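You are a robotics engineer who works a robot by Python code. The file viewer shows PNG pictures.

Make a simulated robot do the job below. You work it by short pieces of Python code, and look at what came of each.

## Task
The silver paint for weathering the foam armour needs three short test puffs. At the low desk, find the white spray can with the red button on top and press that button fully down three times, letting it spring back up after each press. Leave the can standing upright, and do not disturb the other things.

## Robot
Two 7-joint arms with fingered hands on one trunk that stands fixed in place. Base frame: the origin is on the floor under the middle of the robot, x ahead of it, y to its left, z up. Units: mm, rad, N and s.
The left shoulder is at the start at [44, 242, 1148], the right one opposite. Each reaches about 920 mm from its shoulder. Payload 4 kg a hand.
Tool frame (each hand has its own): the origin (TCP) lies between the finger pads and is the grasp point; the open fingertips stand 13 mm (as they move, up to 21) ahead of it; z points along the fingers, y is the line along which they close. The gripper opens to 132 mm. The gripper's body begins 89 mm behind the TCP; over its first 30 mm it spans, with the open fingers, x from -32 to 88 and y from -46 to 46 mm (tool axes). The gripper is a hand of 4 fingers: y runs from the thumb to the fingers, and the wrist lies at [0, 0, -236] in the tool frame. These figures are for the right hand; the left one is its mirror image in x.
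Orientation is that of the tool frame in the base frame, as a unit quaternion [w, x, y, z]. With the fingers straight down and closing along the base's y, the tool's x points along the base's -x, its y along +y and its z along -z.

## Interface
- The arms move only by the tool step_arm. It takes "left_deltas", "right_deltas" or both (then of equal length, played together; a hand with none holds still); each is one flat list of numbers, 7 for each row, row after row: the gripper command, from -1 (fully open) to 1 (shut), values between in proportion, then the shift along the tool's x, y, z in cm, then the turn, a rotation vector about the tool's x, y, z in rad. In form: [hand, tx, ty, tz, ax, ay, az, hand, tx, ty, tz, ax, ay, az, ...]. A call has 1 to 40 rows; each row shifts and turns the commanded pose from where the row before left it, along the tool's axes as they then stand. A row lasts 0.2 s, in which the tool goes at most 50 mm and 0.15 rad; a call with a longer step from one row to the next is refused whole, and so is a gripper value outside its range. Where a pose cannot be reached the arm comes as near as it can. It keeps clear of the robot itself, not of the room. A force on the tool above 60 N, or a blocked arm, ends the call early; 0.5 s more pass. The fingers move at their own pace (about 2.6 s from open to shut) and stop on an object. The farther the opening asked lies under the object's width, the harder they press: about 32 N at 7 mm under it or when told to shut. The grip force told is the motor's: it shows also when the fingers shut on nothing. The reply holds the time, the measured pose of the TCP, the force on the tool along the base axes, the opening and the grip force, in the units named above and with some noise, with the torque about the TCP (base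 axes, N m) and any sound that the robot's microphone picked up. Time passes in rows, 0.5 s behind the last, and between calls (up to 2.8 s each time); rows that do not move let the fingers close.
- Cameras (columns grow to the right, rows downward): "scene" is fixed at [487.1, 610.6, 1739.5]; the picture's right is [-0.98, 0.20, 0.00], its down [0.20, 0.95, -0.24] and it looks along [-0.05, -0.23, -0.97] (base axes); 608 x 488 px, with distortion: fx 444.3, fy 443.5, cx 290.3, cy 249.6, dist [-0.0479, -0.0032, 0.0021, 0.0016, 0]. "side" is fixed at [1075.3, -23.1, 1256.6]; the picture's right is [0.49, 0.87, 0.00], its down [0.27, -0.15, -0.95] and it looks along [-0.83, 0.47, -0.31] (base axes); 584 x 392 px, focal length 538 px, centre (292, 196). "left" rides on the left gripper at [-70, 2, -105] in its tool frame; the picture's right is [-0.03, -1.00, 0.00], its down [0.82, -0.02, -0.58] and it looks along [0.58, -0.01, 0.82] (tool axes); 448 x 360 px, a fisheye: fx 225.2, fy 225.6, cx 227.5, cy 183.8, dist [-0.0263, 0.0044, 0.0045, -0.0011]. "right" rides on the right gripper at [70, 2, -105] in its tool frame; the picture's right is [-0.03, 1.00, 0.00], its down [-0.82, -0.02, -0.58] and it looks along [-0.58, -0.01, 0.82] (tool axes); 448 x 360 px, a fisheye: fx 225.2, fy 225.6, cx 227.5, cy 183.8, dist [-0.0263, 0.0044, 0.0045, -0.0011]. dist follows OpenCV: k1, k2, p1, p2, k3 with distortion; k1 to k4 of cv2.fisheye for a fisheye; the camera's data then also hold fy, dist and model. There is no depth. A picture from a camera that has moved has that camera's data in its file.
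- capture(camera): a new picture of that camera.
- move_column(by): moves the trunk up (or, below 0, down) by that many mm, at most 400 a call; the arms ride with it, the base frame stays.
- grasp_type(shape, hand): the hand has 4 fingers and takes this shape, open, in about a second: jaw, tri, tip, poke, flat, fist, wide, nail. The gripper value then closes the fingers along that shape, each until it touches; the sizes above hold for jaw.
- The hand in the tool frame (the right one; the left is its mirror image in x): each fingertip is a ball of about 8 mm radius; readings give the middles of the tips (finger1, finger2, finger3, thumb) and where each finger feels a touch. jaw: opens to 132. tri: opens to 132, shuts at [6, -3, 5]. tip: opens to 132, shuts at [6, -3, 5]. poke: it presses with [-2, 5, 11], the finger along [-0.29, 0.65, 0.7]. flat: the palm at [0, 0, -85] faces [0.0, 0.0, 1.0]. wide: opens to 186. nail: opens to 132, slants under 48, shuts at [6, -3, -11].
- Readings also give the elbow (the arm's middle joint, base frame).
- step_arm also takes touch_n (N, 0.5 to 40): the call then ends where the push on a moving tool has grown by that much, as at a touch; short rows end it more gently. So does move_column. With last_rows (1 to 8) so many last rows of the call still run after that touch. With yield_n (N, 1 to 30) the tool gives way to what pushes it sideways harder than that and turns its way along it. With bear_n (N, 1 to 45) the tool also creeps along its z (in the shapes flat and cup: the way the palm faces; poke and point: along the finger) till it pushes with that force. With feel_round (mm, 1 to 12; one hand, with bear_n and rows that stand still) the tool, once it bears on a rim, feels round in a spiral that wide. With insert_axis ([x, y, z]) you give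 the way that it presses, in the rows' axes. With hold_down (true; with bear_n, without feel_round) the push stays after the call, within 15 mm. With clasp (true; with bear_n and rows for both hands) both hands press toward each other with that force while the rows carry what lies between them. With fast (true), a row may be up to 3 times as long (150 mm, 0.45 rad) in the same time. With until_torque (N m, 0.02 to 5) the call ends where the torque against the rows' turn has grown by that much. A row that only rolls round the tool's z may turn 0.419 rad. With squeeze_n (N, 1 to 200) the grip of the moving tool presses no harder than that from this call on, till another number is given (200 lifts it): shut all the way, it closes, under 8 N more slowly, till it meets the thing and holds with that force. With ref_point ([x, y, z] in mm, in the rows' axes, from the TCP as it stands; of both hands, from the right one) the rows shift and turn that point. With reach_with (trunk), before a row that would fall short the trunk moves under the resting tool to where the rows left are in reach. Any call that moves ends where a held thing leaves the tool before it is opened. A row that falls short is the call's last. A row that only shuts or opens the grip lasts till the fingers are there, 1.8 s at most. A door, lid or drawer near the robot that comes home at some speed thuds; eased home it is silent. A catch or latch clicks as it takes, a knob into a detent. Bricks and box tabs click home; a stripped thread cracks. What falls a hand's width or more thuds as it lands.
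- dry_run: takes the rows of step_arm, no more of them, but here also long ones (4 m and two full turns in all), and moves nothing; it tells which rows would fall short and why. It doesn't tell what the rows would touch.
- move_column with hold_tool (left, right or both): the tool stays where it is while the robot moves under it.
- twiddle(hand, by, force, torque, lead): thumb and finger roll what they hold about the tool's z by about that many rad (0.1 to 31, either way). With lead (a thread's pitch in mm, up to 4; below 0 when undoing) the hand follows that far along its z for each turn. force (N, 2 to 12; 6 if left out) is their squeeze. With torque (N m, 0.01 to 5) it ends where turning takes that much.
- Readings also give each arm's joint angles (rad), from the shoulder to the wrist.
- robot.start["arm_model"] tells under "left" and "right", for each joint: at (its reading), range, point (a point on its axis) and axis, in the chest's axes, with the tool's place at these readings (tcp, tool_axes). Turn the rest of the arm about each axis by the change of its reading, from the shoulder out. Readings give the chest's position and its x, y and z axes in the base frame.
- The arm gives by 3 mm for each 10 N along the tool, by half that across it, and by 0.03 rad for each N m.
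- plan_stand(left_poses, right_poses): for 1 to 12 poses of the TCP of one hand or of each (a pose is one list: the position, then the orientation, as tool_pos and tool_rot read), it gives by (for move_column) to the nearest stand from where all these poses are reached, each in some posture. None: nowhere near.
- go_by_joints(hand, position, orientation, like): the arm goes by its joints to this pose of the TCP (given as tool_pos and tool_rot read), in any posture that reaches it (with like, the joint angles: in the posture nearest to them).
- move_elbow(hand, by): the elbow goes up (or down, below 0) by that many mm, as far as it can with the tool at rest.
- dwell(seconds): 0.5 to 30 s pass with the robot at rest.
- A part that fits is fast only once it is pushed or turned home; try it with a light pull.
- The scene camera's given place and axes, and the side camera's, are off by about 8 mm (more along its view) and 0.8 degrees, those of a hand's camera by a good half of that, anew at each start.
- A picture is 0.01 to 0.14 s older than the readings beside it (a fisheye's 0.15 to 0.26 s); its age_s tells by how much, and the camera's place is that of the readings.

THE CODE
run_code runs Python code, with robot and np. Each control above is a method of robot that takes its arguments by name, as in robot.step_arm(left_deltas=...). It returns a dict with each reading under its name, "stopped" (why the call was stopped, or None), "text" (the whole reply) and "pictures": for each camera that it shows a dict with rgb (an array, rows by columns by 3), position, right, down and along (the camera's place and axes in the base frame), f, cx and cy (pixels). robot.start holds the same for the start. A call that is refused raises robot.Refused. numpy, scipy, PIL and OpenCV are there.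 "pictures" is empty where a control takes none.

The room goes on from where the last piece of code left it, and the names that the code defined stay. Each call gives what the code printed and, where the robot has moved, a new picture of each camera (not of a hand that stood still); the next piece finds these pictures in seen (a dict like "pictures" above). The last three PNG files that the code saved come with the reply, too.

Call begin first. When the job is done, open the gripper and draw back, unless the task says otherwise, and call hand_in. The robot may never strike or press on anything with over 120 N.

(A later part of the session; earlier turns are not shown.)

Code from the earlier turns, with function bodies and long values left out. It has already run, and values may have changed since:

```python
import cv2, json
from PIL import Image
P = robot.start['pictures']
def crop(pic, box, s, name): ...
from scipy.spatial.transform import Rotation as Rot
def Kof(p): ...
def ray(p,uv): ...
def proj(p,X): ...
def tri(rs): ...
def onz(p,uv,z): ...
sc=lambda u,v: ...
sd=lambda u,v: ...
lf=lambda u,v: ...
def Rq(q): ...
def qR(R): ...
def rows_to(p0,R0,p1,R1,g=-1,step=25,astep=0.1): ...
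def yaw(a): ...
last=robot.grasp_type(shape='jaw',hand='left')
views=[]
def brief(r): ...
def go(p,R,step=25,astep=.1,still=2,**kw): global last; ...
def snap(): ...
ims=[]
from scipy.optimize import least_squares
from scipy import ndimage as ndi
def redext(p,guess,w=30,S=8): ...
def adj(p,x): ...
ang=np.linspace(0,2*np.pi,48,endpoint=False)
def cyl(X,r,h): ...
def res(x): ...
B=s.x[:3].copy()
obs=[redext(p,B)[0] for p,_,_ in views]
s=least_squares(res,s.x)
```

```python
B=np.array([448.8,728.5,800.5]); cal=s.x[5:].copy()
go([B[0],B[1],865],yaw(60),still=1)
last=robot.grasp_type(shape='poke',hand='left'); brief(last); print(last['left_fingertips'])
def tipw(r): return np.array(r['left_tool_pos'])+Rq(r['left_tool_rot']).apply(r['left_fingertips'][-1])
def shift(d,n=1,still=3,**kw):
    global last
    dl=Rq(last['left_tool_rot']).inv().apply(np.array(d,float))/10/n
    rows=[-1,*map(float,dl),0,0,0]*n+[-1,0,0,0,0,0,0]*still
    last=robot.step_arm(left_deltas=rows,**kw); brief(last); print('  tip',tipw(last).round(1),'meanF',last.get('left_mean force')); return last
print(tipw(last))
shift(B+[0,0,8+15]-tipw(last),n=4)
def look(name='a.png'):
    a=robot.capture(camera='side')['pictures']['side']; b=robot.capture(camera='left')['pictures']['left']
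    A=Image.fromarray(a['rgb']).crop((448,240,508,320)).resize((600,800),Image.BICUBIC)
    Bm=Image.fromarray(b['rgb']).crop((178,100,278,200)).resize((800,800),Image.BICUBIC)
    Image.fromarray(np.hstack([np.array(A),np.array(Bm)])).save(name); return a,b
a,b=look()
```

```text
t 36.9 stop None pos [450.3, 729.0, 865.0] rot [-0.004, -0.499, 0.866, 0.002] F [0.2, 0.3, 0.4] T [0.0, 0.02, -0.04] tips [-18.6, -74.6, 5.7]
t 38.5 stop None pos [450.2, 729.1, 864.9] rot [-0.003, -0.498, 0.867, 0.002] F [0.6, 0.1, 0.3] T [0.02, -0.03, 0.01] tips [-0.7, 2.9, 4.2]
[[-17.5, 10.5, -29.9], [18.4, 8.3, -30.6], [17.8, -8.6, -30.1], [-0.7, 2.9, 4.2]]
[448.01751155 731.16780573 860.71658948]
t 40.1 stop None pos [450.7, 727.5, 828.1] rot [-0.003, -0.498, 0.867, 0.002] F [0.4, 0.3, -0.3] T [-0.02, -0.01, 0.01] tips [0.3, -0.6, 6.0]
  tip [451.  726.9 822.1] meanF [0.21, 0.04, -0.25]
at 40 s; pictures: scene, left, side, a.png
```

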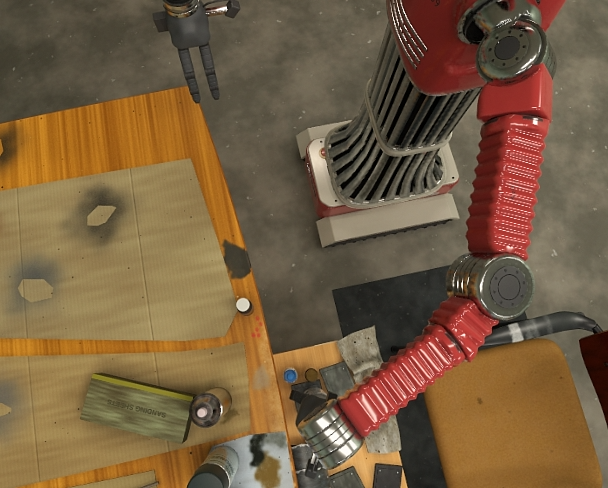

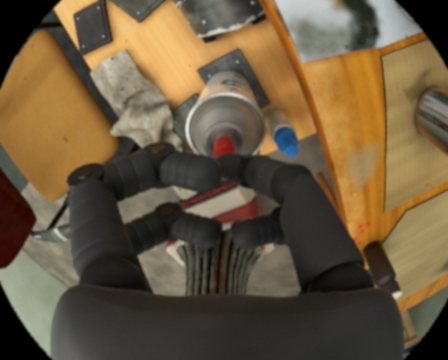

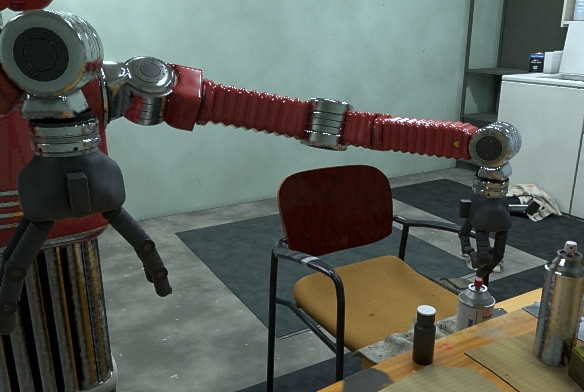

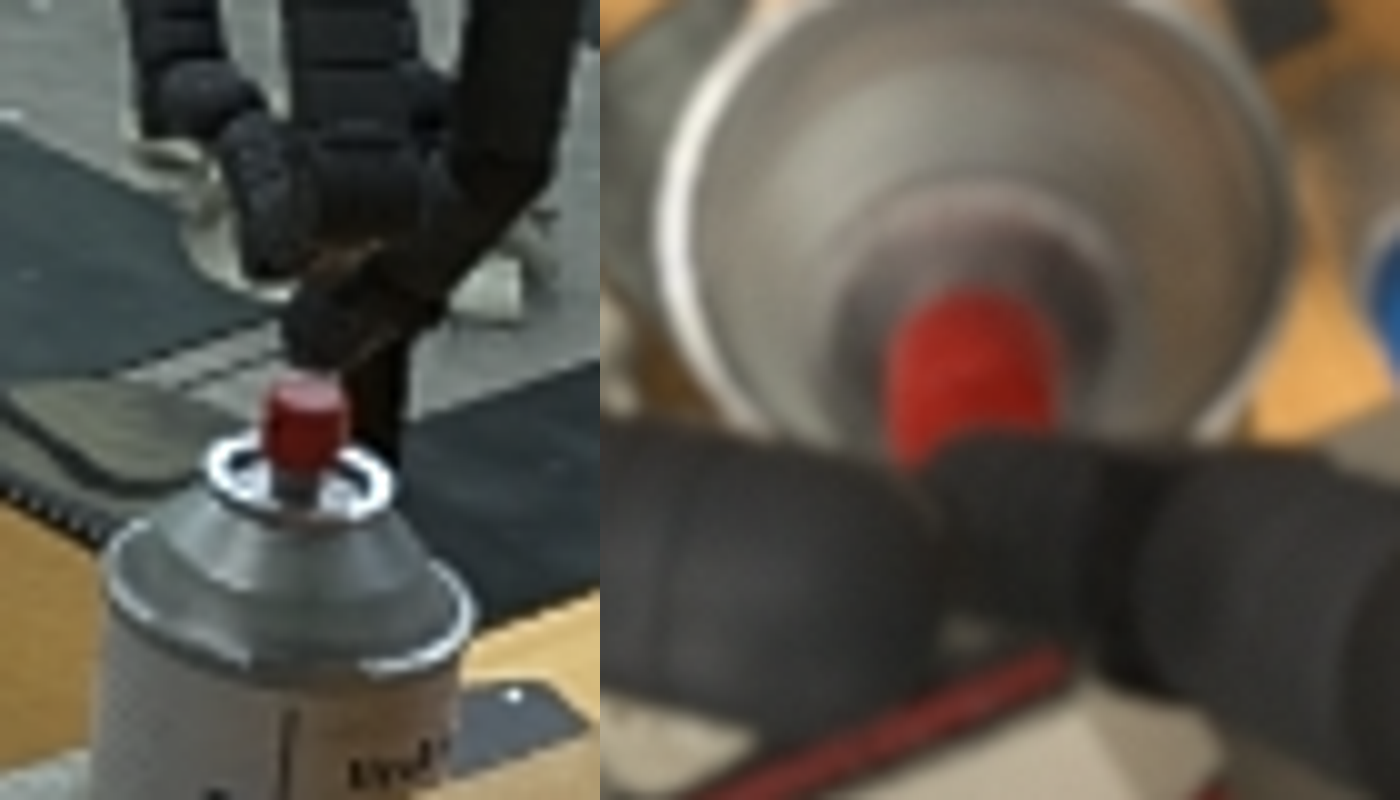

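```python
print((proj(a,[B,tipw(last)])+.5-[448,240])*10)
print((proj(adj(b,cal),[B,tipw(last)])+.5-[178,100])*8+[600,0])
shift([-2.8,1.0,-6],n=2)
print(last['left_fingertips'])
a,b=look()
print((proj(a,[B,tipw(last)])+.5-[448,240])*10)
print((proj(adj(b,cal),[B,tipw(last)])+.5-[178,100])*8+[600,0])
# averaged, brightened side view
def avg(cam,n=5): return np.mean([robot.capture(camera=cam)['pictures'][cam]['rgb'].astype(float) for _ in range(n)],0)
def sideview(name,n=4):
    im=avg('side',n); g=(255*(im/255)**0.6).astype(np.uint8)
    Image.fromarray(g).crop((458,255,503,305)).resize((900,1000),Image.BICUBIC).save(name); return im
side0=sideview('b.png')
```

```text
[[309.19303867 387.33829512]
 [324.84323297 288.69006685]]
[[ 972.15413482  442.48341786]
 [1002.09382204  586.50952535]]
t 41.2 stop None pos [449.8, 726.7, 821.0] rot [-0.002, -0.498, 0.867, 0.001] F [0.5, 0.1, 2.4] T [-0.01, 0.0, -0.01] tips [-0.4, 0.9, 4.8]
  tip [449.2 727.5 816.2] meanF [0.12, -0.45, 3.09]
[[-17.8, 10.6, -33.3], [17.8, 10.8, -33.2], [17.5, -10.4, -33.2], [-0.4, 0.9, 4.8]]
[[309.19303867 387.33829512]
 [315.97557842 313.14934862]]
[[991.44034696 462.75687789]
 [999.84013145 574.66862525]]
at 41 s; pictures: scene, left, side, a.png, b.png
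```

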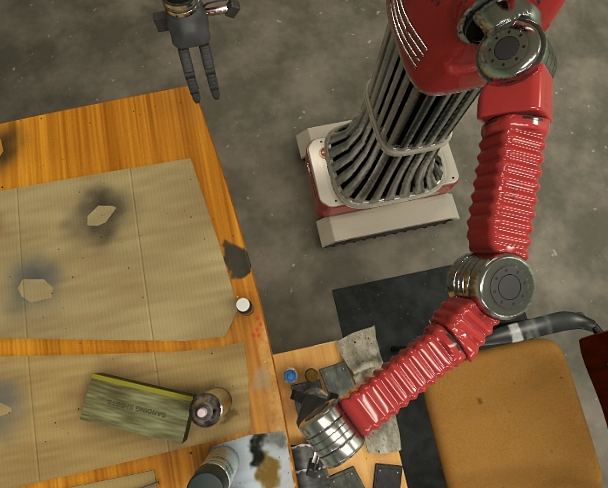

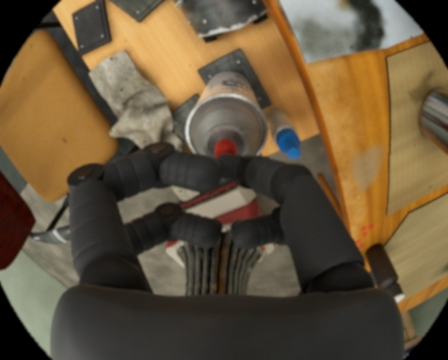

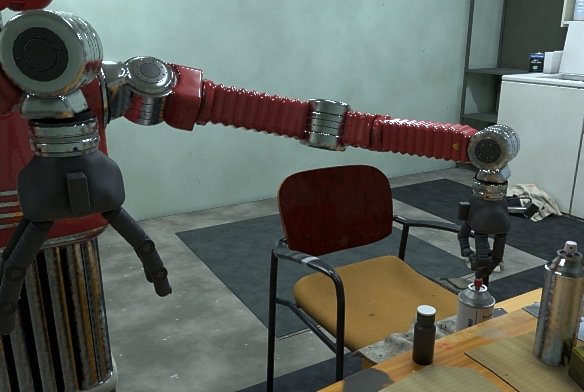

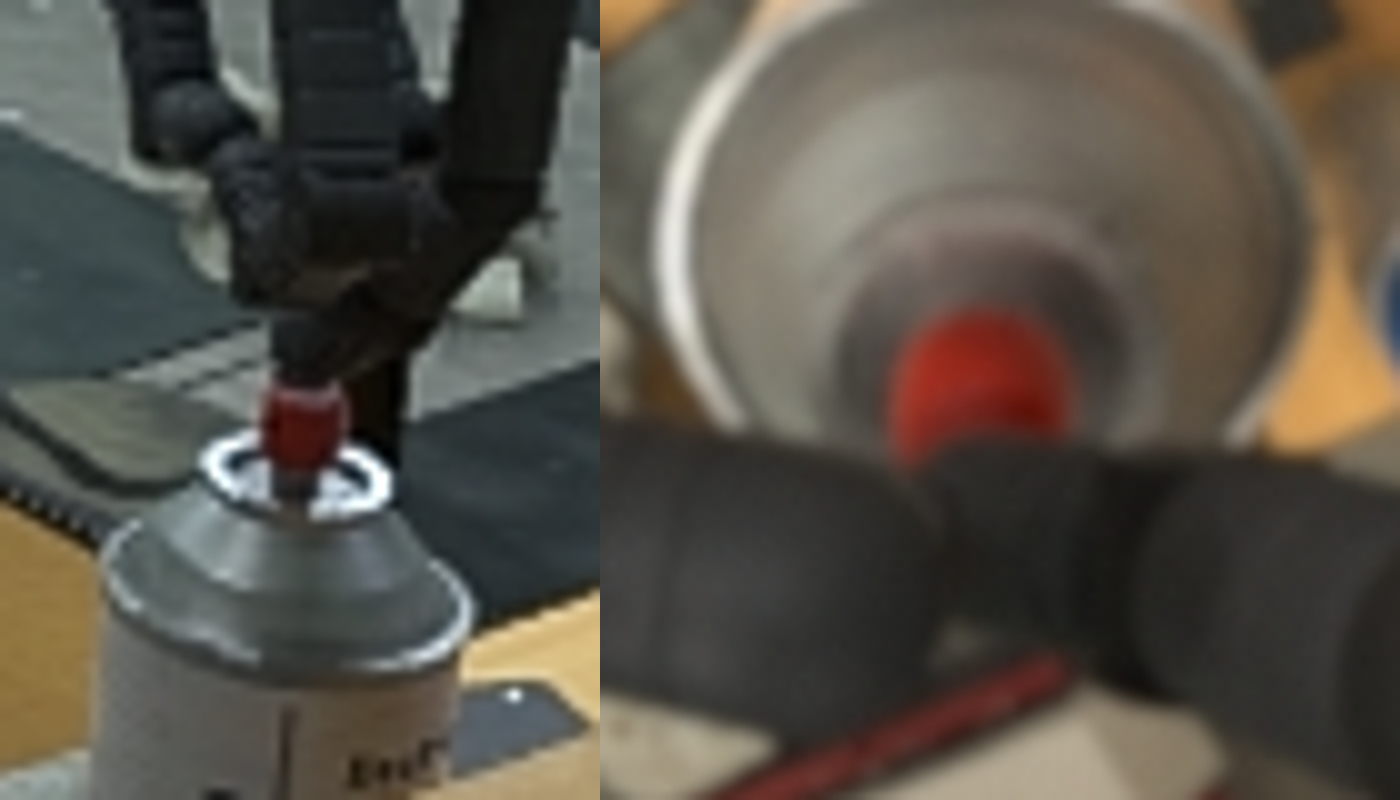

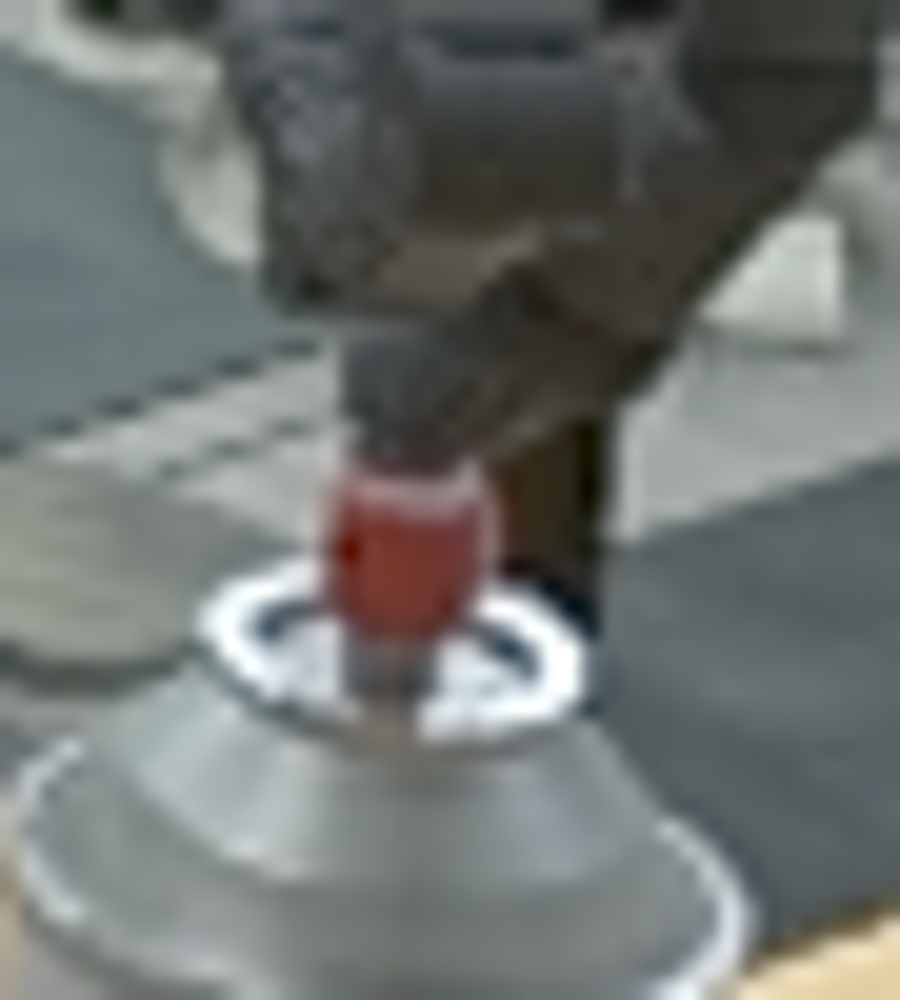

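```python
print(last['text'])
shift([0,0,6],n=1)
shift([-1.5,0,0],n=1,still=4)
print(last['left_fingertips'])
a,b=look()
print((proj(adj(b,cal),[tipw(last)])+.5-[178,100])*8+[600,0])
side0=sideview('b.png',6)
```

```text
t: 41.2
left_tool_pos: [449.8, 726.7, 821.0]
left_tool_rot: [-0.002, -0.498, 0.867, 0.001]
left_force: [0.5, 0.1, 2.4]
left_mean force: [0.12, -0.45, 3.09]
left_wrist_torque: [-0.01, 0.0, -0.01]
left_gripper_width: 0.1
left_grip_force: 0.1
left_shape: poke
left_fingertips: [[-17.8, 10.6, -33.3], [17.8, 10.8, -33.2], [17.5, -10.4, -33.2], [-0.4, 0.9, 4.8]]
left_touch: [-, -, -, [-0.5, 1.6, 15.3]]
left_joint angles: [0.925, 1.222, -0.677, 0.911, -1.868, 1.576, -0.946]
left_elbow: [164.0, 569.5, 1070.6]
right_tool_pos: [543.2, 34.7, 1000.7]
right_tool_rot: [-0.001, -0.001, 1.0, -0.001]
right_force: [0.9, 0.4, 0.0]
right_mean force: [0.25, 0.42, 0.05]
right_wrist_torque: [-0.04, 0.04, 0.01]
right_gripper_width: 132.1
right_grip_force: 0.0
right_shape: jaw
right_fingertips: [[18.1, 73.4, 4.8], [-18.2, 74.0, 5.3], [-18.4, -74.2, 4.8], [18.3, -74.6, 4.5]]
right_joint angles: [1.515, 0.035, -1.056, 1.307, 1.269, -2.012, -0.405]
right_elbow: [396.3, -227.5, 1107.1]
left joints allow a turn about the tool's z of: [1.92, -4.014]
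trunk travel left (down, up): [-375.0, 380.0]
chest position: [25.2, 1.4, 1146.5]
chest axes: [[0.9956, 0.0, -0.0941], [0.0, 1.0, 0.0002], [0.0941, -0.0002, 0.9956]]
t 42.1 stop None pos [447.4, 726.3, 827.8] rot [-0.003, -0.498, 0.867, 0.002] F [0.4, -0.1, 0.9] T [0.01, -0.02, -0.02] tips [-0.6, -0.3, 6.1]
  tip [447.9 726.7 821.7] meanF [-0.01, 0.02, -0.18]
t 43.2 stop None pos [446.4, 727.3, 826.6] rot [-0.003, -0.498, 0.867, 0.002] F [-0.7, 0.6, 0.5] T [0.01, -0.01, 0.01] tips [-0.6, -0.3, 6.1]
  tip [446.9 727.7 820.5] meanF [0.29, 0.28, -0.03]
[[-17.8, 10.6, -33.3], [17.8, 10.8, -33.2], [17.5, -10.4, -33.2], [-0.6, -0.3, 6.1]]
[[999.50226964 579.6833561 ]]
at 43 s; pictures: scene, left, side, a.png, b.png
```

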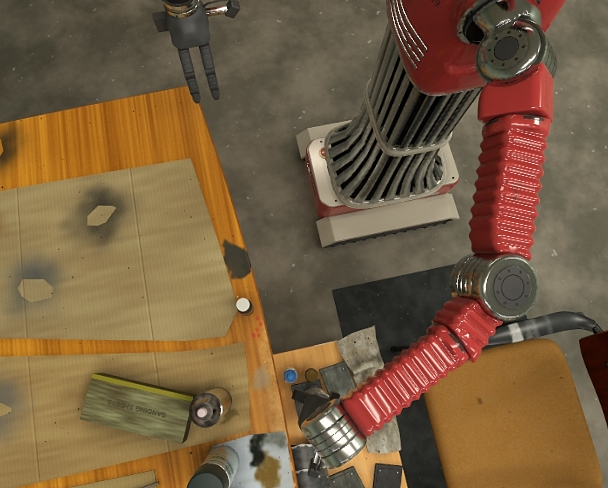

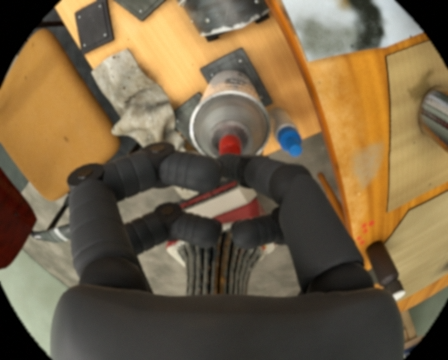

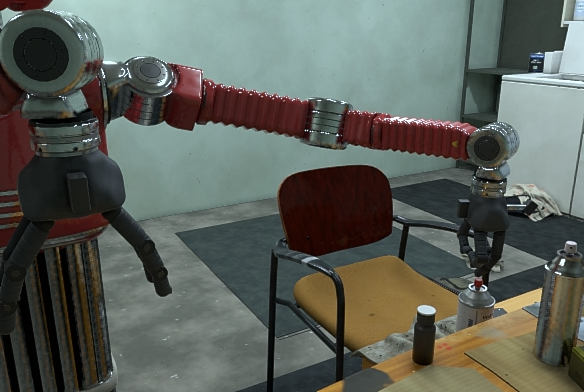

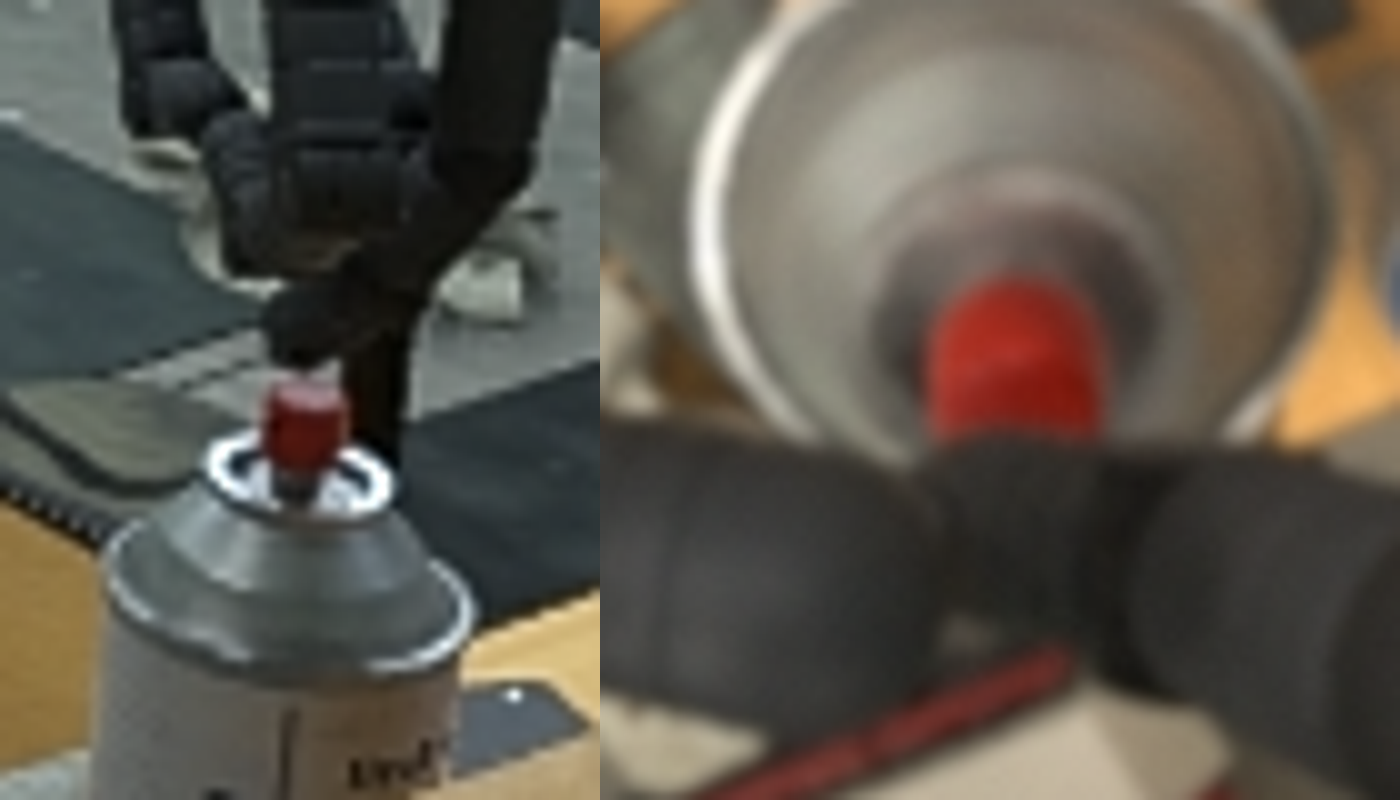

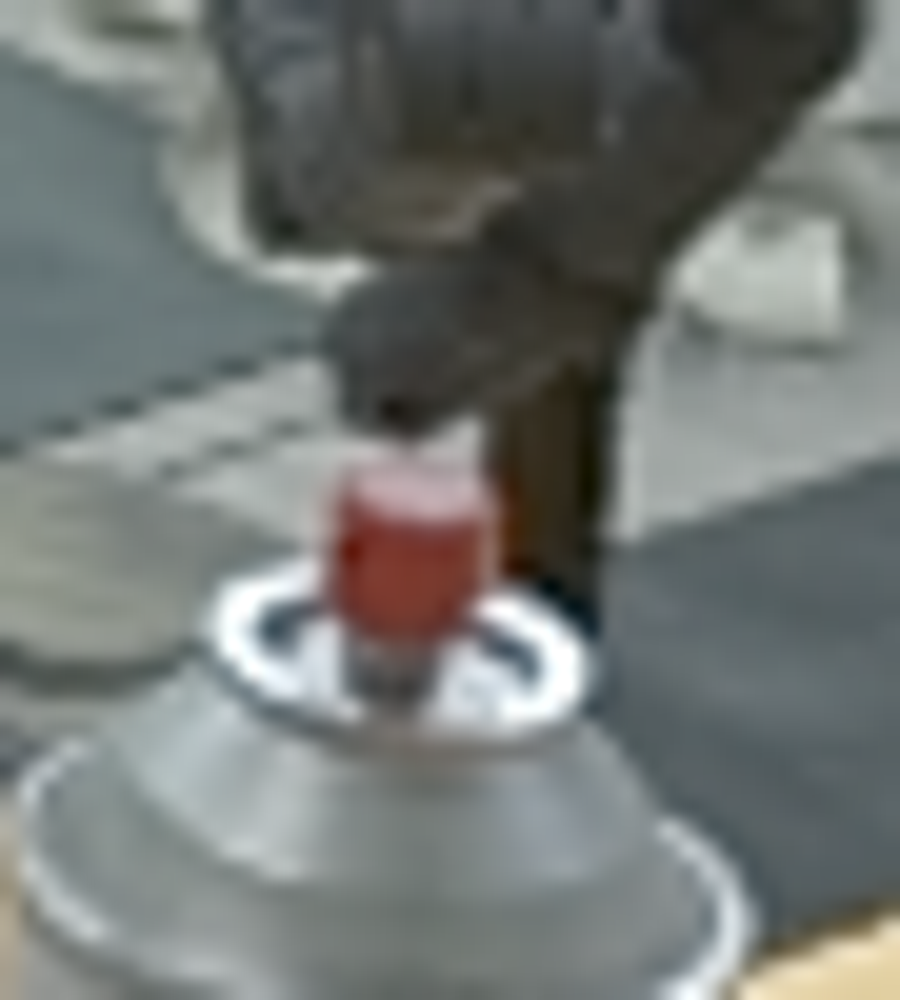

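```python
fdir=np.array([0.29,0.65,0.7]); fdir/=np.linalg.norm(fdir)
def Rpoke(a):
    R0=yaw(a); w=R0.apply(fdir); ax=np.cross(w,[0,0,-1.]); th=np.arccos(-w[2])
    return Rot.from_rotvec(ax/np.linalg.norm(ax)*th)*R0
Rp=Rpoke(80); print(Rp.apply(fdir), Rp.as_matrix().round(2))
B=np.array([448.3,728.0,806.0])
tgt=B+[0,0,40]-Rp.apply([0,0,5.5])
p_up=np.array(last['left_tool_pos'])+[0,0,30]; Rn=Rq(last['left_tool_rot'])
rows=rows_to(last['left_tool_pos'],Rn,p_up,Rn)+rows_to(p_up,Rn,tgt,Rp,astep=.08)+rows_to(tgt,Rp,tgt-[0,0,50],Rp)
d=robot.dry_run(left_deltas=rows); print(d['text'])
print('wrist',tgt+Rp.apply([0,0,-236]))
if 'every row is in reach' in d['text']:
    shift([0,0,30],n=2,still=0)
    go(tgt,Rp,astep=.08,still=3); print(last['text']); print(tipw(last))
    a,b=look()
```

```text
[ 1.09188353e-16 -8.66180532e-17 -1.00000000e+00] [[-0.06 -0.72  0.69]
 [-0.96  0.24  0.17]
 [-0.29 -0.65 -0.7 ]]
every row is in reach
left fingertips at the last pose, as now bent (base frame): [[415.0, 741.0, 822.0], [413.0, 707.0, 811.0], [429.0, 701.0, 825.0], [449.0, 728.0, 796.0]]
wrist [ 281.26415013  686.21631897 1015.33811991]
t 44.0 stop None pos [444.4, 729.1, 857.3] rot [-0.003, -0.498, 0.867, 0.002] F [0.5, 1.3, -0.6] T [-0.01, 0.04, 0.03] tips [-0.6, -0.3, 6.1]
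  tip [444.9 729.5 851.2] meanF None
t 46.9 stop None pos [446.4, 724.0, 849.5] rot [0.347, -0.594, 0.706, -0.171] F [-0.6, -0.4, -0.5] T [0.0, 0.02, 0.01] tips [-0.6, -0.3, 6.1]
t: 46.9
left_tool_pos: [446.4, 724.0, 849.5]
left_tool_rot: [0.347, -0.594, 0.706, -0.171]
left_force: [-0.6, -0.4, -0.5]
left_mean force: [-0.27, -0.2, 0.17]
left_wrist_torque: [0.0, 0.02, 0.01]
left_gripper_width: 0.1
left_grip_force: 0.1
left_shape: poke
left_fingertips: [[-17.8, 10.6, -33.3], [17.8, 10.8, -33.2], [17.5, -10.4, -33.2], [-0.6, -0.3, 6.1]]
left_joint angles: [0.431, 1.841, -1.037, 1.604, -1.155, 0.105, -0.536]
left_elbow: [34.4, 588.7, 1212.3]
right_tool_pos: [543.2, 34.9, 1000.7]
right_tool_rot: [-0.001, -0.001, 1.0, -0.001]
right_force: [-0.5, 0.4, 0.5]
right_mean force: [-0.32, -0.16, 0.07]
right_wrist_torque: [0.0, -0.01, 0.0]
right_gripper_width: 132.1
right_grip_force: 0.2
right_shape: jaw
right_fingertips: [[18.1, 73.4, 4.8], [-18.2, 74.0, 5.3], [-18.4, -74.2, 4.8], [18.3, -74.6, 4.5]]
right_joint angles: [1.518, 0.035, -1.054, 1.307, 1.271, -2.014, -0.405]
right_elbow: [396.3, -227.5, 1107.1]
left joints allow a turn about the tool's z of: [2.793, -5.934]
trunk travel left (down, up): [-375.0, 380.0]
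chest position: [25.3, 0.2, 1144.5]
chest axes: [[0.9955, 0.0, -0.0951], [0.0, 1.0, -0.0001], [0.0951, 0.0001, 0.9955]]
[450.87253492 725.54376984 845.59190506]
at 47 s; pictures: scene, left, side, a.png
```

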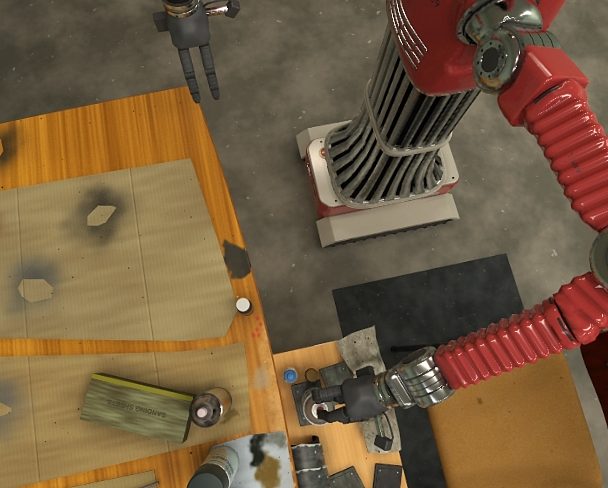

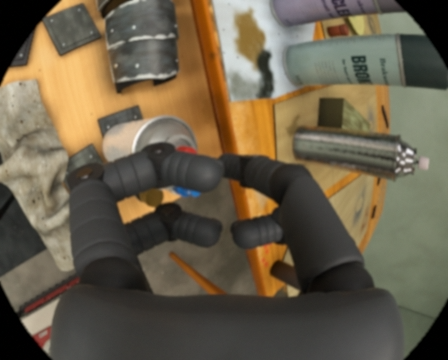

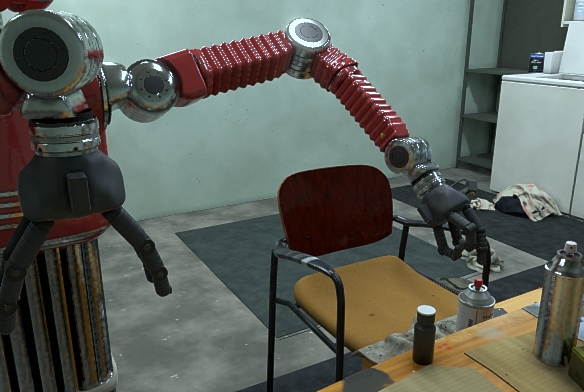

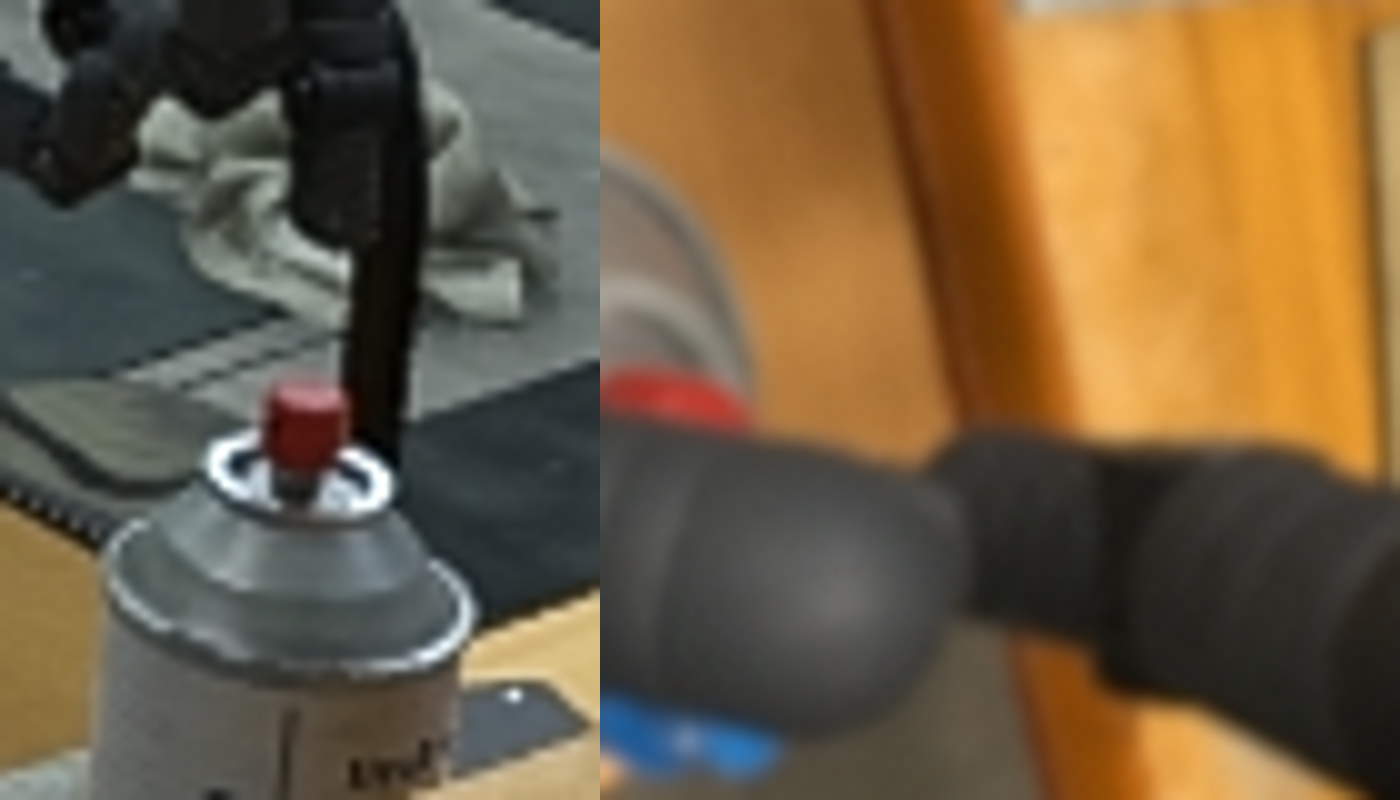

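```python
shift(B+[0,0,8+9]-tipw(last),n=4,touch_n=2)
shift([0,0,0],still=2)
def panel(name,n=4):
    si=avg('side',n); sc_=avg('scene',n); le=avg('left',2)
    g=lambda im,ga=.6:(255*(im/255)**ga).astype(np.uint8)
    A=Image.fromarray(g(si)).crop((458,255,498,305)).resize((640,800),Image.BICUBIC)
    S_=Image.fromarray(g(sc_,.7)).crop((300,392,340,432)).resize((400,400),Image.BICUBIC)
    L=Image.fromarray(g(le,.7)).crop((170,120,270,220)).resize((400,400),Image.BICUBIC)
    Image.fromarray(np.hstack([np.array(A),np.vstack([np.array(S_),np.array(L)])])).save(name); return si,sc_,le
pp=panel('a.png')
b=robot.capture(camera='left')['pictures']['left']
print('side',(proj(P['side'],[B,tipw(last)])+.5-[458,255])*16)
print('scene',(proj(P['scene'],[B,tipw(last)])+.5-[300,392])*10+[640,0])
print('left',(proj(adj(b,cal),[B,tipw(last)])+.5-[170,120])*4+[640,400])
```

```text
t 48.6 stop None pos [444.2, 726.6, 826.7] rot [0.347, -0.594, 0.706, -0.171] F [-0.2, 0.4, 0.8] T [-0.03, 0.0, -0.02] tips [-0.6, -0.3, 6.1]
  tip [448.7 728.1 822.8] meanF [-0.24, 0.01, 0.0]
t 49.3 stop None pos [444.2, 726.6, 826.8] rot [0.347, -0.594, 0.706, -0.171] F [-0.5, 0.3, 0.0] T [0.0, 0.01, 0.0] tips [-0.6, -0.3, 6.1]
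  tip [448.7 728.1 822.9] meanF [0.1, -0.04, -0.18]
side [[333.33646233 336.45521212]
 [352.08282058 205.83741489]]
scene [[859.39081144 216.52018661]
 [863.57007371 228.03744924]]
left [[805.45433046 595.31854771]
 [875.41649073 609.48183587]]
at 49 s; pictures: scene, left, side, a.png
```

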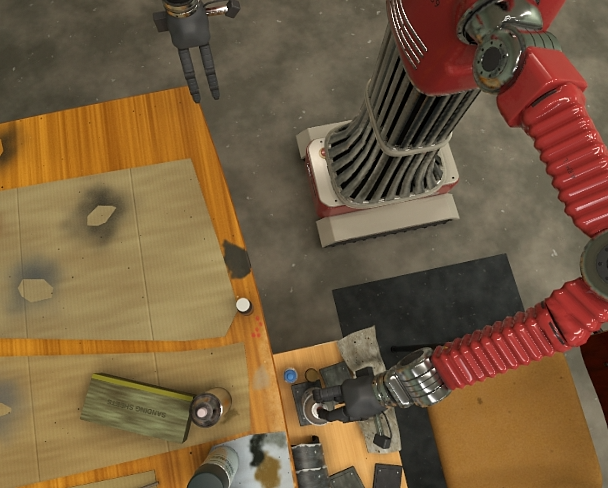

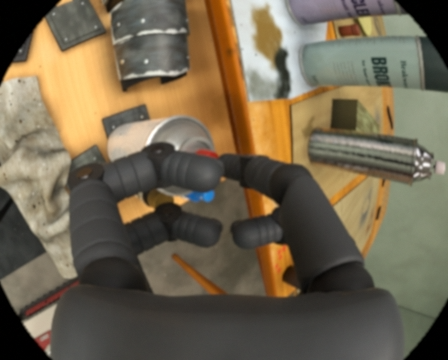

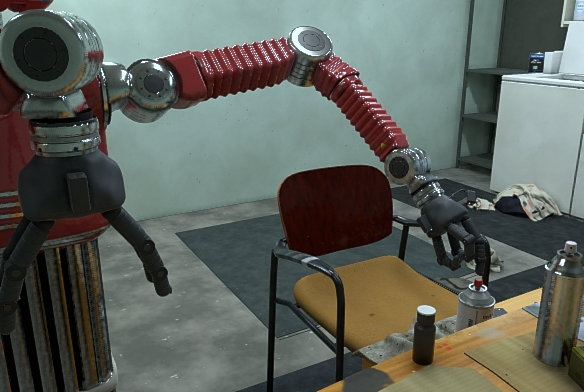

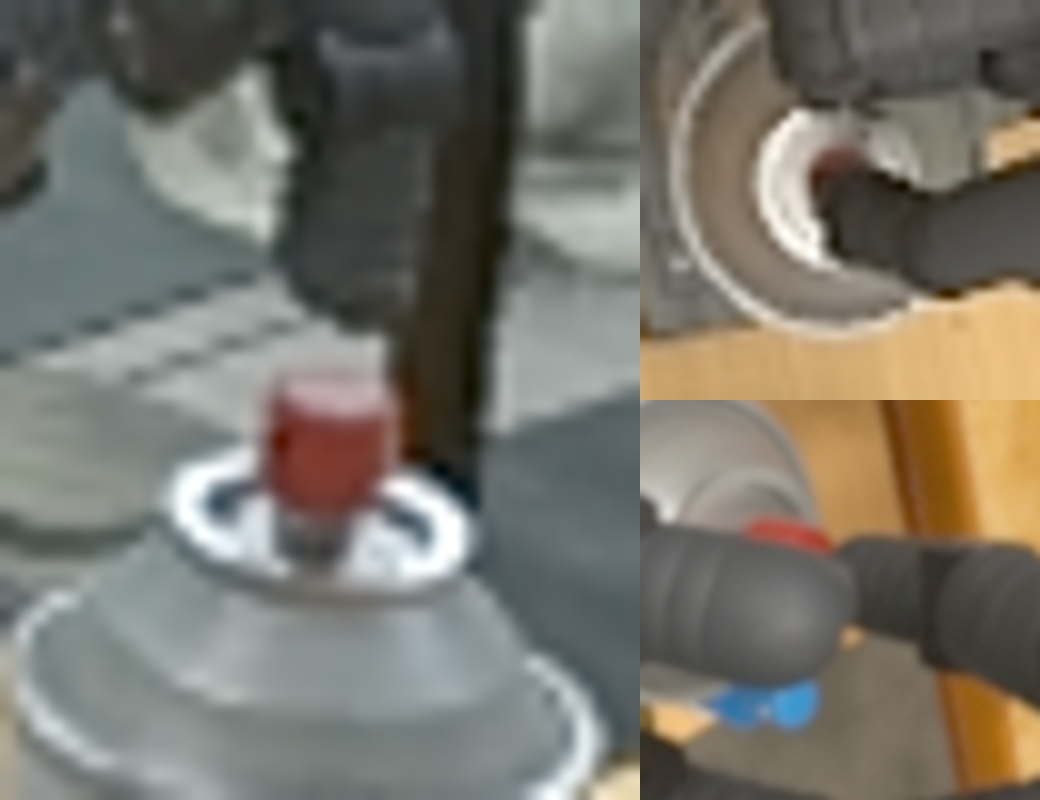

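```python
import re
def touchline(r): 
    return [l for l in r['text'].split('\n') if 'left_touch' in l or 'sound' in l.lower() or 'hear' in l.lower()]
def sidecrop(rgb): return np.array(Image.fromarray((255*(rgb/255.)**.7).astype(np.uint8)).crop((463,262,495,302)).resize((256,320),Image.BICUBIC))
def step(d,still=2,**kw):
    global last
    dl=Rq(last['left_tool_rot']).inv().apply(np.array(d,float))/10
    last=robot.step_arm(left_deltas=[-1,*map(float,dl),0,0,0]+[-1,0,0,0,0,0,0]*still,**kw); return last
def Fof(r): return np.array(r.get('left_mean force') or r['left_force'])
def log(r,tag=''):
    print(tag,'t',r['t'],'tcp',r['left_tool_pos'],'tip',tipw(r).round(1),r['left_fingertips'][-1],'F',Fof(r),touchline(r),r['stopped'])
step([0.8,0,-5],still=3); log(last,'near')
xy0=tipw(last)[:2].copy(); frames=[sidecrop(robot.capture(camera='side')['pictures']['side']['rgb'])]; L=[]; cmd=0
for i in range(14):
    e=np.clip(0.5*(xy0-tipw(last)[:2]),-.7,.7) if Fof(last)[2]>3 else np.zeros(2)
    step([e[0],e[1],-2.0]); cmd+=2; log(last,cmd)
    F=Fof(last); L.append((cmd,tipw(last)[2],F[2]))
    pic=robot.capture(camera='side')['pictures']['side']['rgb']; frames.append(sidecrop(pic))
    if last['stopped'] or F[2]>26 or np.hypot(*F[:2])>2+0.2*F[2] or np.linalg.norm(xy0-tipw(last)[:2])>4: break
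down1=pic
step([0,0,cmd+2],still=3); log(last,'up')
frames.append(sidecrop(robot.capture(camera='side')['pictures']['side']['rgb']))
def sheet(frames,name,n=5):
    fr=list(frames)
    while len(fr)%n: fr.append(fr[0]*0)
    Image.fromarray(np.vstack([np.hstack(fr[i:i+n]) for i in range(0,len(fr),n)])).save(name)
sheet(frames,'a.png')
```

```text
near t 50.4 tcp [445.3, 726.5, 822.5] tip [449.8 728.  818.6] [-0.6, -0.3, 6.1] F [ 0.17 -0.04  0.03] [] None
2 t 51.1 tcp [446.3, 726.2, 820.7] tip [450.8 727.7 816.8] [-0.6, -0.3, 6.1] F [0.12 0.03 0.  ] [] None
4 t 52.0 tcp [444.3, 727.2, 818.4] tip [447.9 727.6 814.9] [0.4, -0.2, 5.0] F [-0.02 -0.01  0.33] ['left_touch: [-, -, -, [2.5, 5.6, 9.9]]'] None
6 t 52.6 tcp [444.6, 727.4, 817.1] tip [449.8 729.5 813.9] [-1.4, -1.1, 6.2] F [-0.19 -0.32  2.05] ['left_touch: [-, -, -, [2.6, 1.0, 11.5]]'] None
8 t 53.7 tcp [445.0, 727.9, 816.7] tip [448.5 728.5 813.6] [0.1, -0.3, 4.7] F [0.   0.09 4.81] ['left_touch: [-, -, -, [2.2, 3.0, 10.3]]'] None
10 t 54.5 tcp [445.2, 726.3, 815.7] tip [449.5 727.1 811.3] [0.3, 0.0, 6.2] F [-0.1  -0.16  6.01] ['left_touch: [-, -, -, [1.5, 2.3, 10.4]]'] None
12 t 55.2 tcp [444.8, 727.1, 816.2] tip [449.1 727.9 811.8] [0.3, 0.0, 6.2] F [-0.91 -0.87  7.25] ['left_touch: [-, -, -, [1.9, 3.1, 10.6]]'] None
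14 t 56.0 tcp [447.0, 728.4, 814.9] tip [450.1 729.4 811.3] [-0.1, 0.4, 4.9] F [-0.68 -0.48  9.11] ['left_touch: [-, -, -, [2.0, 3.4, 9.6]]', 'heard: click'] None
16 t 56.8 tcp [445.7, 728.5, 812.5] tip [450.7 729.7 807.8] [0.0, -0.2, 6.9] F [-0.61 -0.51 10.73] ['left_touch: [-, -, -, [2.4, 2.7, 9.6]]'] None
18 t 57.9 tcp [446.8, 728.4, 812.6] tip [450.9 729.8 810.3] [-0.9, -1.1, 4.7] F [-0.54 -0.81 13.19] ['left_touch: [-, -, -, [1.5, 1.7, 8.2]]'] None
20 t 58.6 tcp [446.0, 727.9, 812.4] tip [450.7 728.8 809.4] [-0.2, -1.1, 5.5] F [-0.59  0.38 15.37] ['left_touch: [-, -, -, [1.5, 1.9, 9.8]]'] None
22 t 59.3 tcp [444.9, 729.4, 812.2] tip [449.6 730.3 809.2] [-0.2, -1.1, 5.5] F [-0.46  1.76 18.77] ['left_touch: [-, -, -, [2.0, 2.8, 10.1]]'] None
24 t 60.1 tcp [445.9, 726.8, 811.3] tip [450.6 727.7 808.3] [-0.2, -1.1, 5.5] F [-0.35  1.58 21.06] ['left_touch: [-, -, -, [1.2, 2.2, 8.9]]'] None
26 t 61.2 tcp [445.8, 727.1, 811.2] tip [449.6 727.5 808.1] [0.4, -0.5, 4.9] F [-0.05  1.48 22.38] ['left_touch: [-, -, -, [1.6, 2.3, 8.9]]'] None
28 t 62.3 tcp [445.9, 727.1, 810.4] tip [450.9 727.6 809.3] [-0.4, -2.7, 4.4] F [-0.5   1.3  24.13] ['left_touch: [-, -, -, [1.4, -0.8, 8.7]]'] None
up t 63.3 tcp [444.4, 725.2, 824.9] tip [447.6 726.1 821.6] [-0.1, 0.1, 4.7] F [-0.28 -0.07  0.22] [] None
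at 63 s; pictures: scene, left, side, a.png
```

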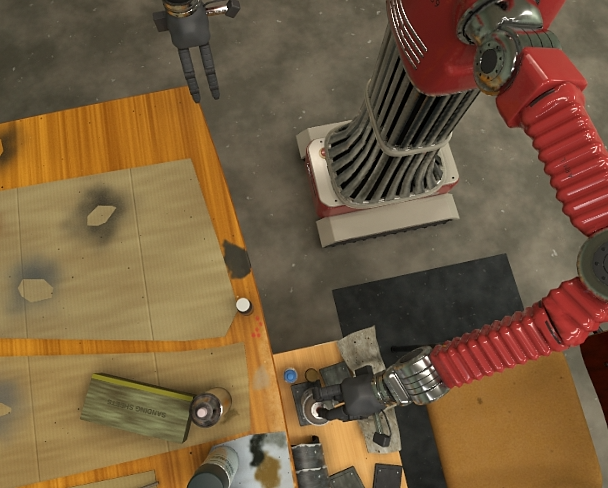

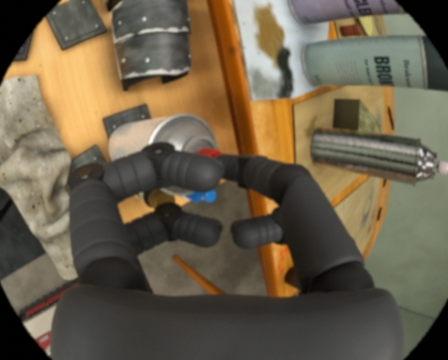

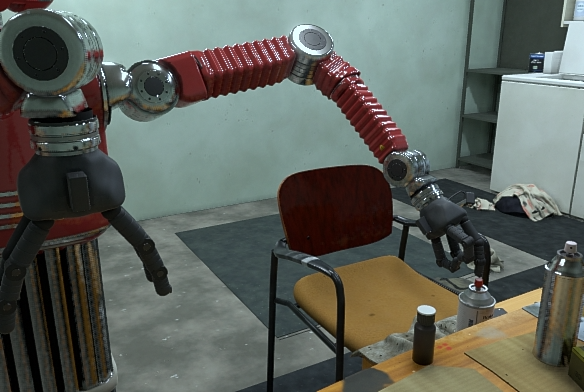

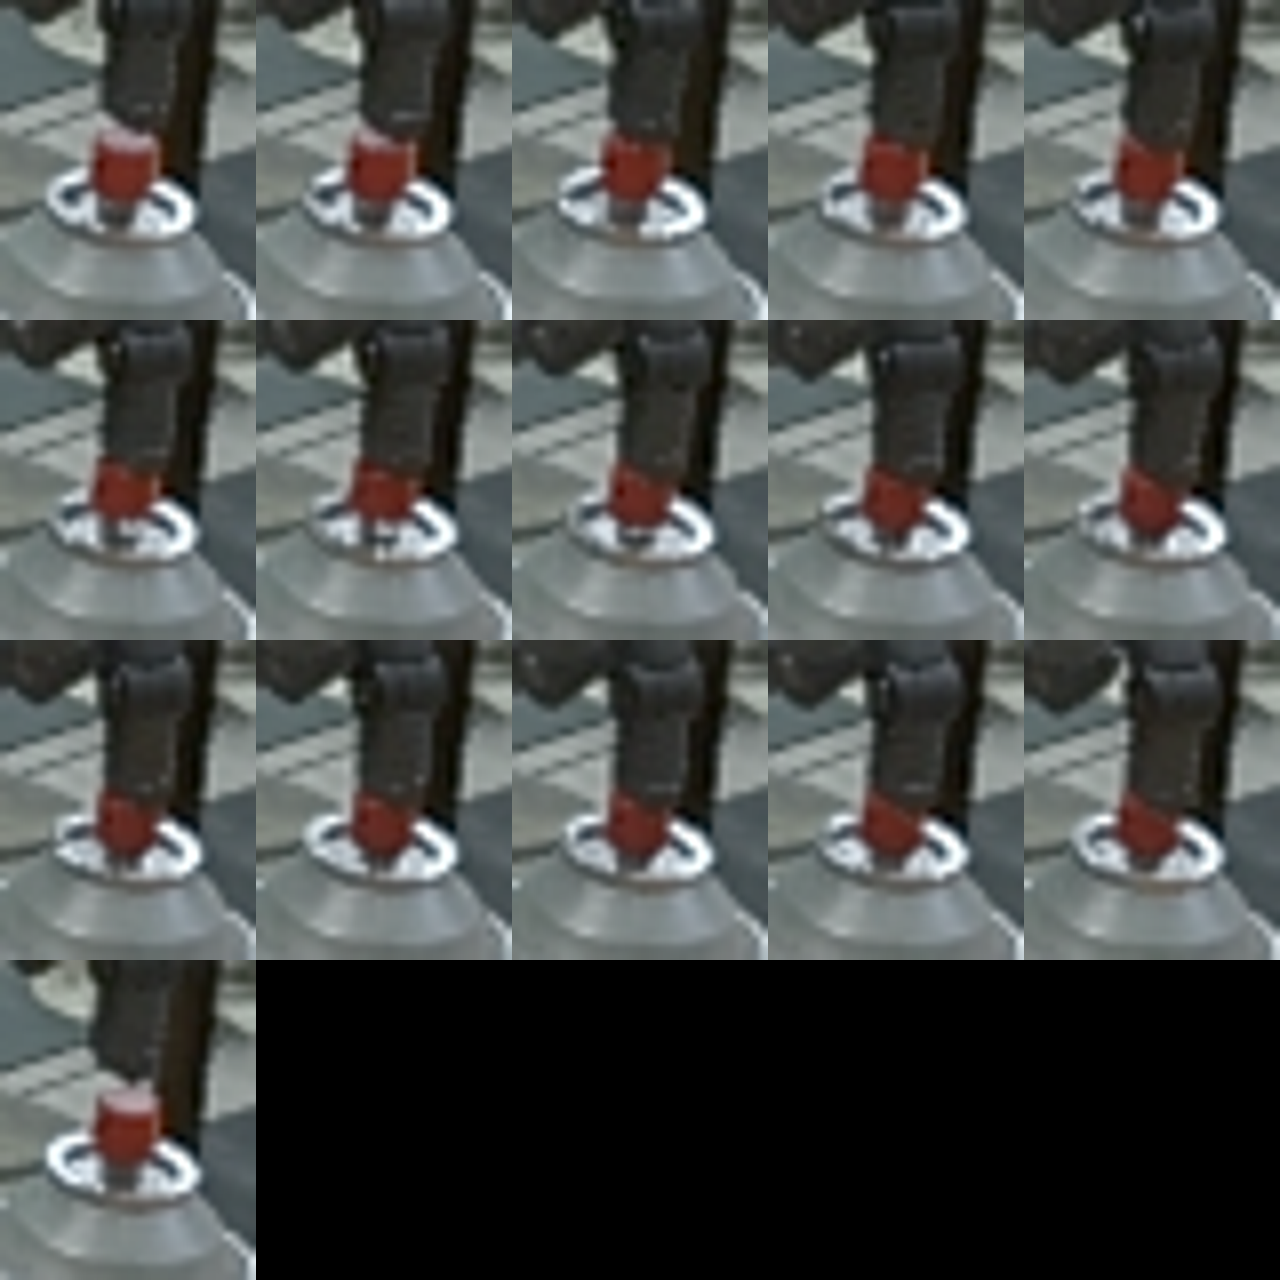

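```python
def redbottom(fr):
    f=fr.astype(float); red=np.clip(f[...,0]-f[...,1]-15,0,None)[:,100:160].mean(1); red[225:]=0
    lev=red.max()*.5; ys=np.nonzero(red>lev)[0]; return ys.max()
z0=redbottom(frames[0])
print([(round(l[2],1),round((redbottom(f)-z0)/8*1.95/0.9,1)) for l,f in zip(L,frames[1:])], 'released',(redbottom(frames[-1])-z0)/8*1.95/.9)
pp2=panel('a.png')
print(last['text'])
```

```text
[(np.float64(0.0), np.float64(0.0)), (np.float64(0.3), np.float64(-0.3)), (np.float64(2.0), np.float64(0.0)), (np.float64(4.8), np.float64(0.3)), (np.float64(6.0), np.float64(-0.3)), (np.float64(7.2), np.float64(0.3)), (np.float64(9.1), np.float64(1.4)), (np.float64(10.7), np.float64(2.2)), (np.float64(13.2), np.float64(3.0)), (np.float64(15.4), np.float64(3.2)), (np.float64(18.8), np.float64(3.2)), (np.float64(21.1), np.float64(3.5)), (np.float64(22.4), np.float64(3.2)), (np.float64(24.1), np.float64(4.1))] released 0.2708333333333333
t: 63.3
left_tool_pos: [444.4, 725.2, 824.9]
left_tool_rot: [0.348, -0.594, 0.705, -0.169]
left_force: [-0.3, -0.5, 0.2]
left_mean force: [-0.28, -0.07, 0.22]
left_wrist_torque: [0.0, 0.03, -0.03]
left_gripper_width: 0.1
left_grip_force: 0.2
left_shape: poke
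left_fingertips: [[-17.8, 10.6, -33.3], [17.8, 10.8, -33.2], [17.5, -10.4, -33.2], [-0.1, 0.1, 4.7]]
left_joint angles: [0.37, 1.803, -1.028, 1.58, -1.166, 0.051, -0.536]
left_elbow: [45.0, 591.8, 1202.5]
right_tool_pos: [541.7, 34.9, 1000.4]
right_tool_rot: [0.0, -0.001, 1.0, -0.001]
right_force: [-0.5, -0.5, 0.2]
right_mean force: [-0.01, 0.0, -0.07]
right_wrist_torque: [-0.01, -0.02, 0.03]
right_gripper_width: 132.1
right_grip_force: 0.2
right_shape: jaw
right_fingertips: [[18.1, 73.4, 4.8], [-18.2, 74.0, 5.3], [-18.4, -74.2, 4.8], [18.3, -74.6, 4.5]]
right_joint angles: [1.518, 0.033, -1.054, 1.307, 1.271, -2.016, -0.405]
right_elbow: [396.1, -228.2, 1108.6]
left joints allow a turn about the tool's z of: [2.793, -5.934]
trunk travel left (down, up): [-371.0, 385.0]
chest position: [25.4, -0.6, 1143.2]
chest axes: [[0.9955, 0.0, -0.095], [0.0, 1.0, 0.0], [0.095, 0.0, 0.9955]]
at 63 s; pictures: a.png
```

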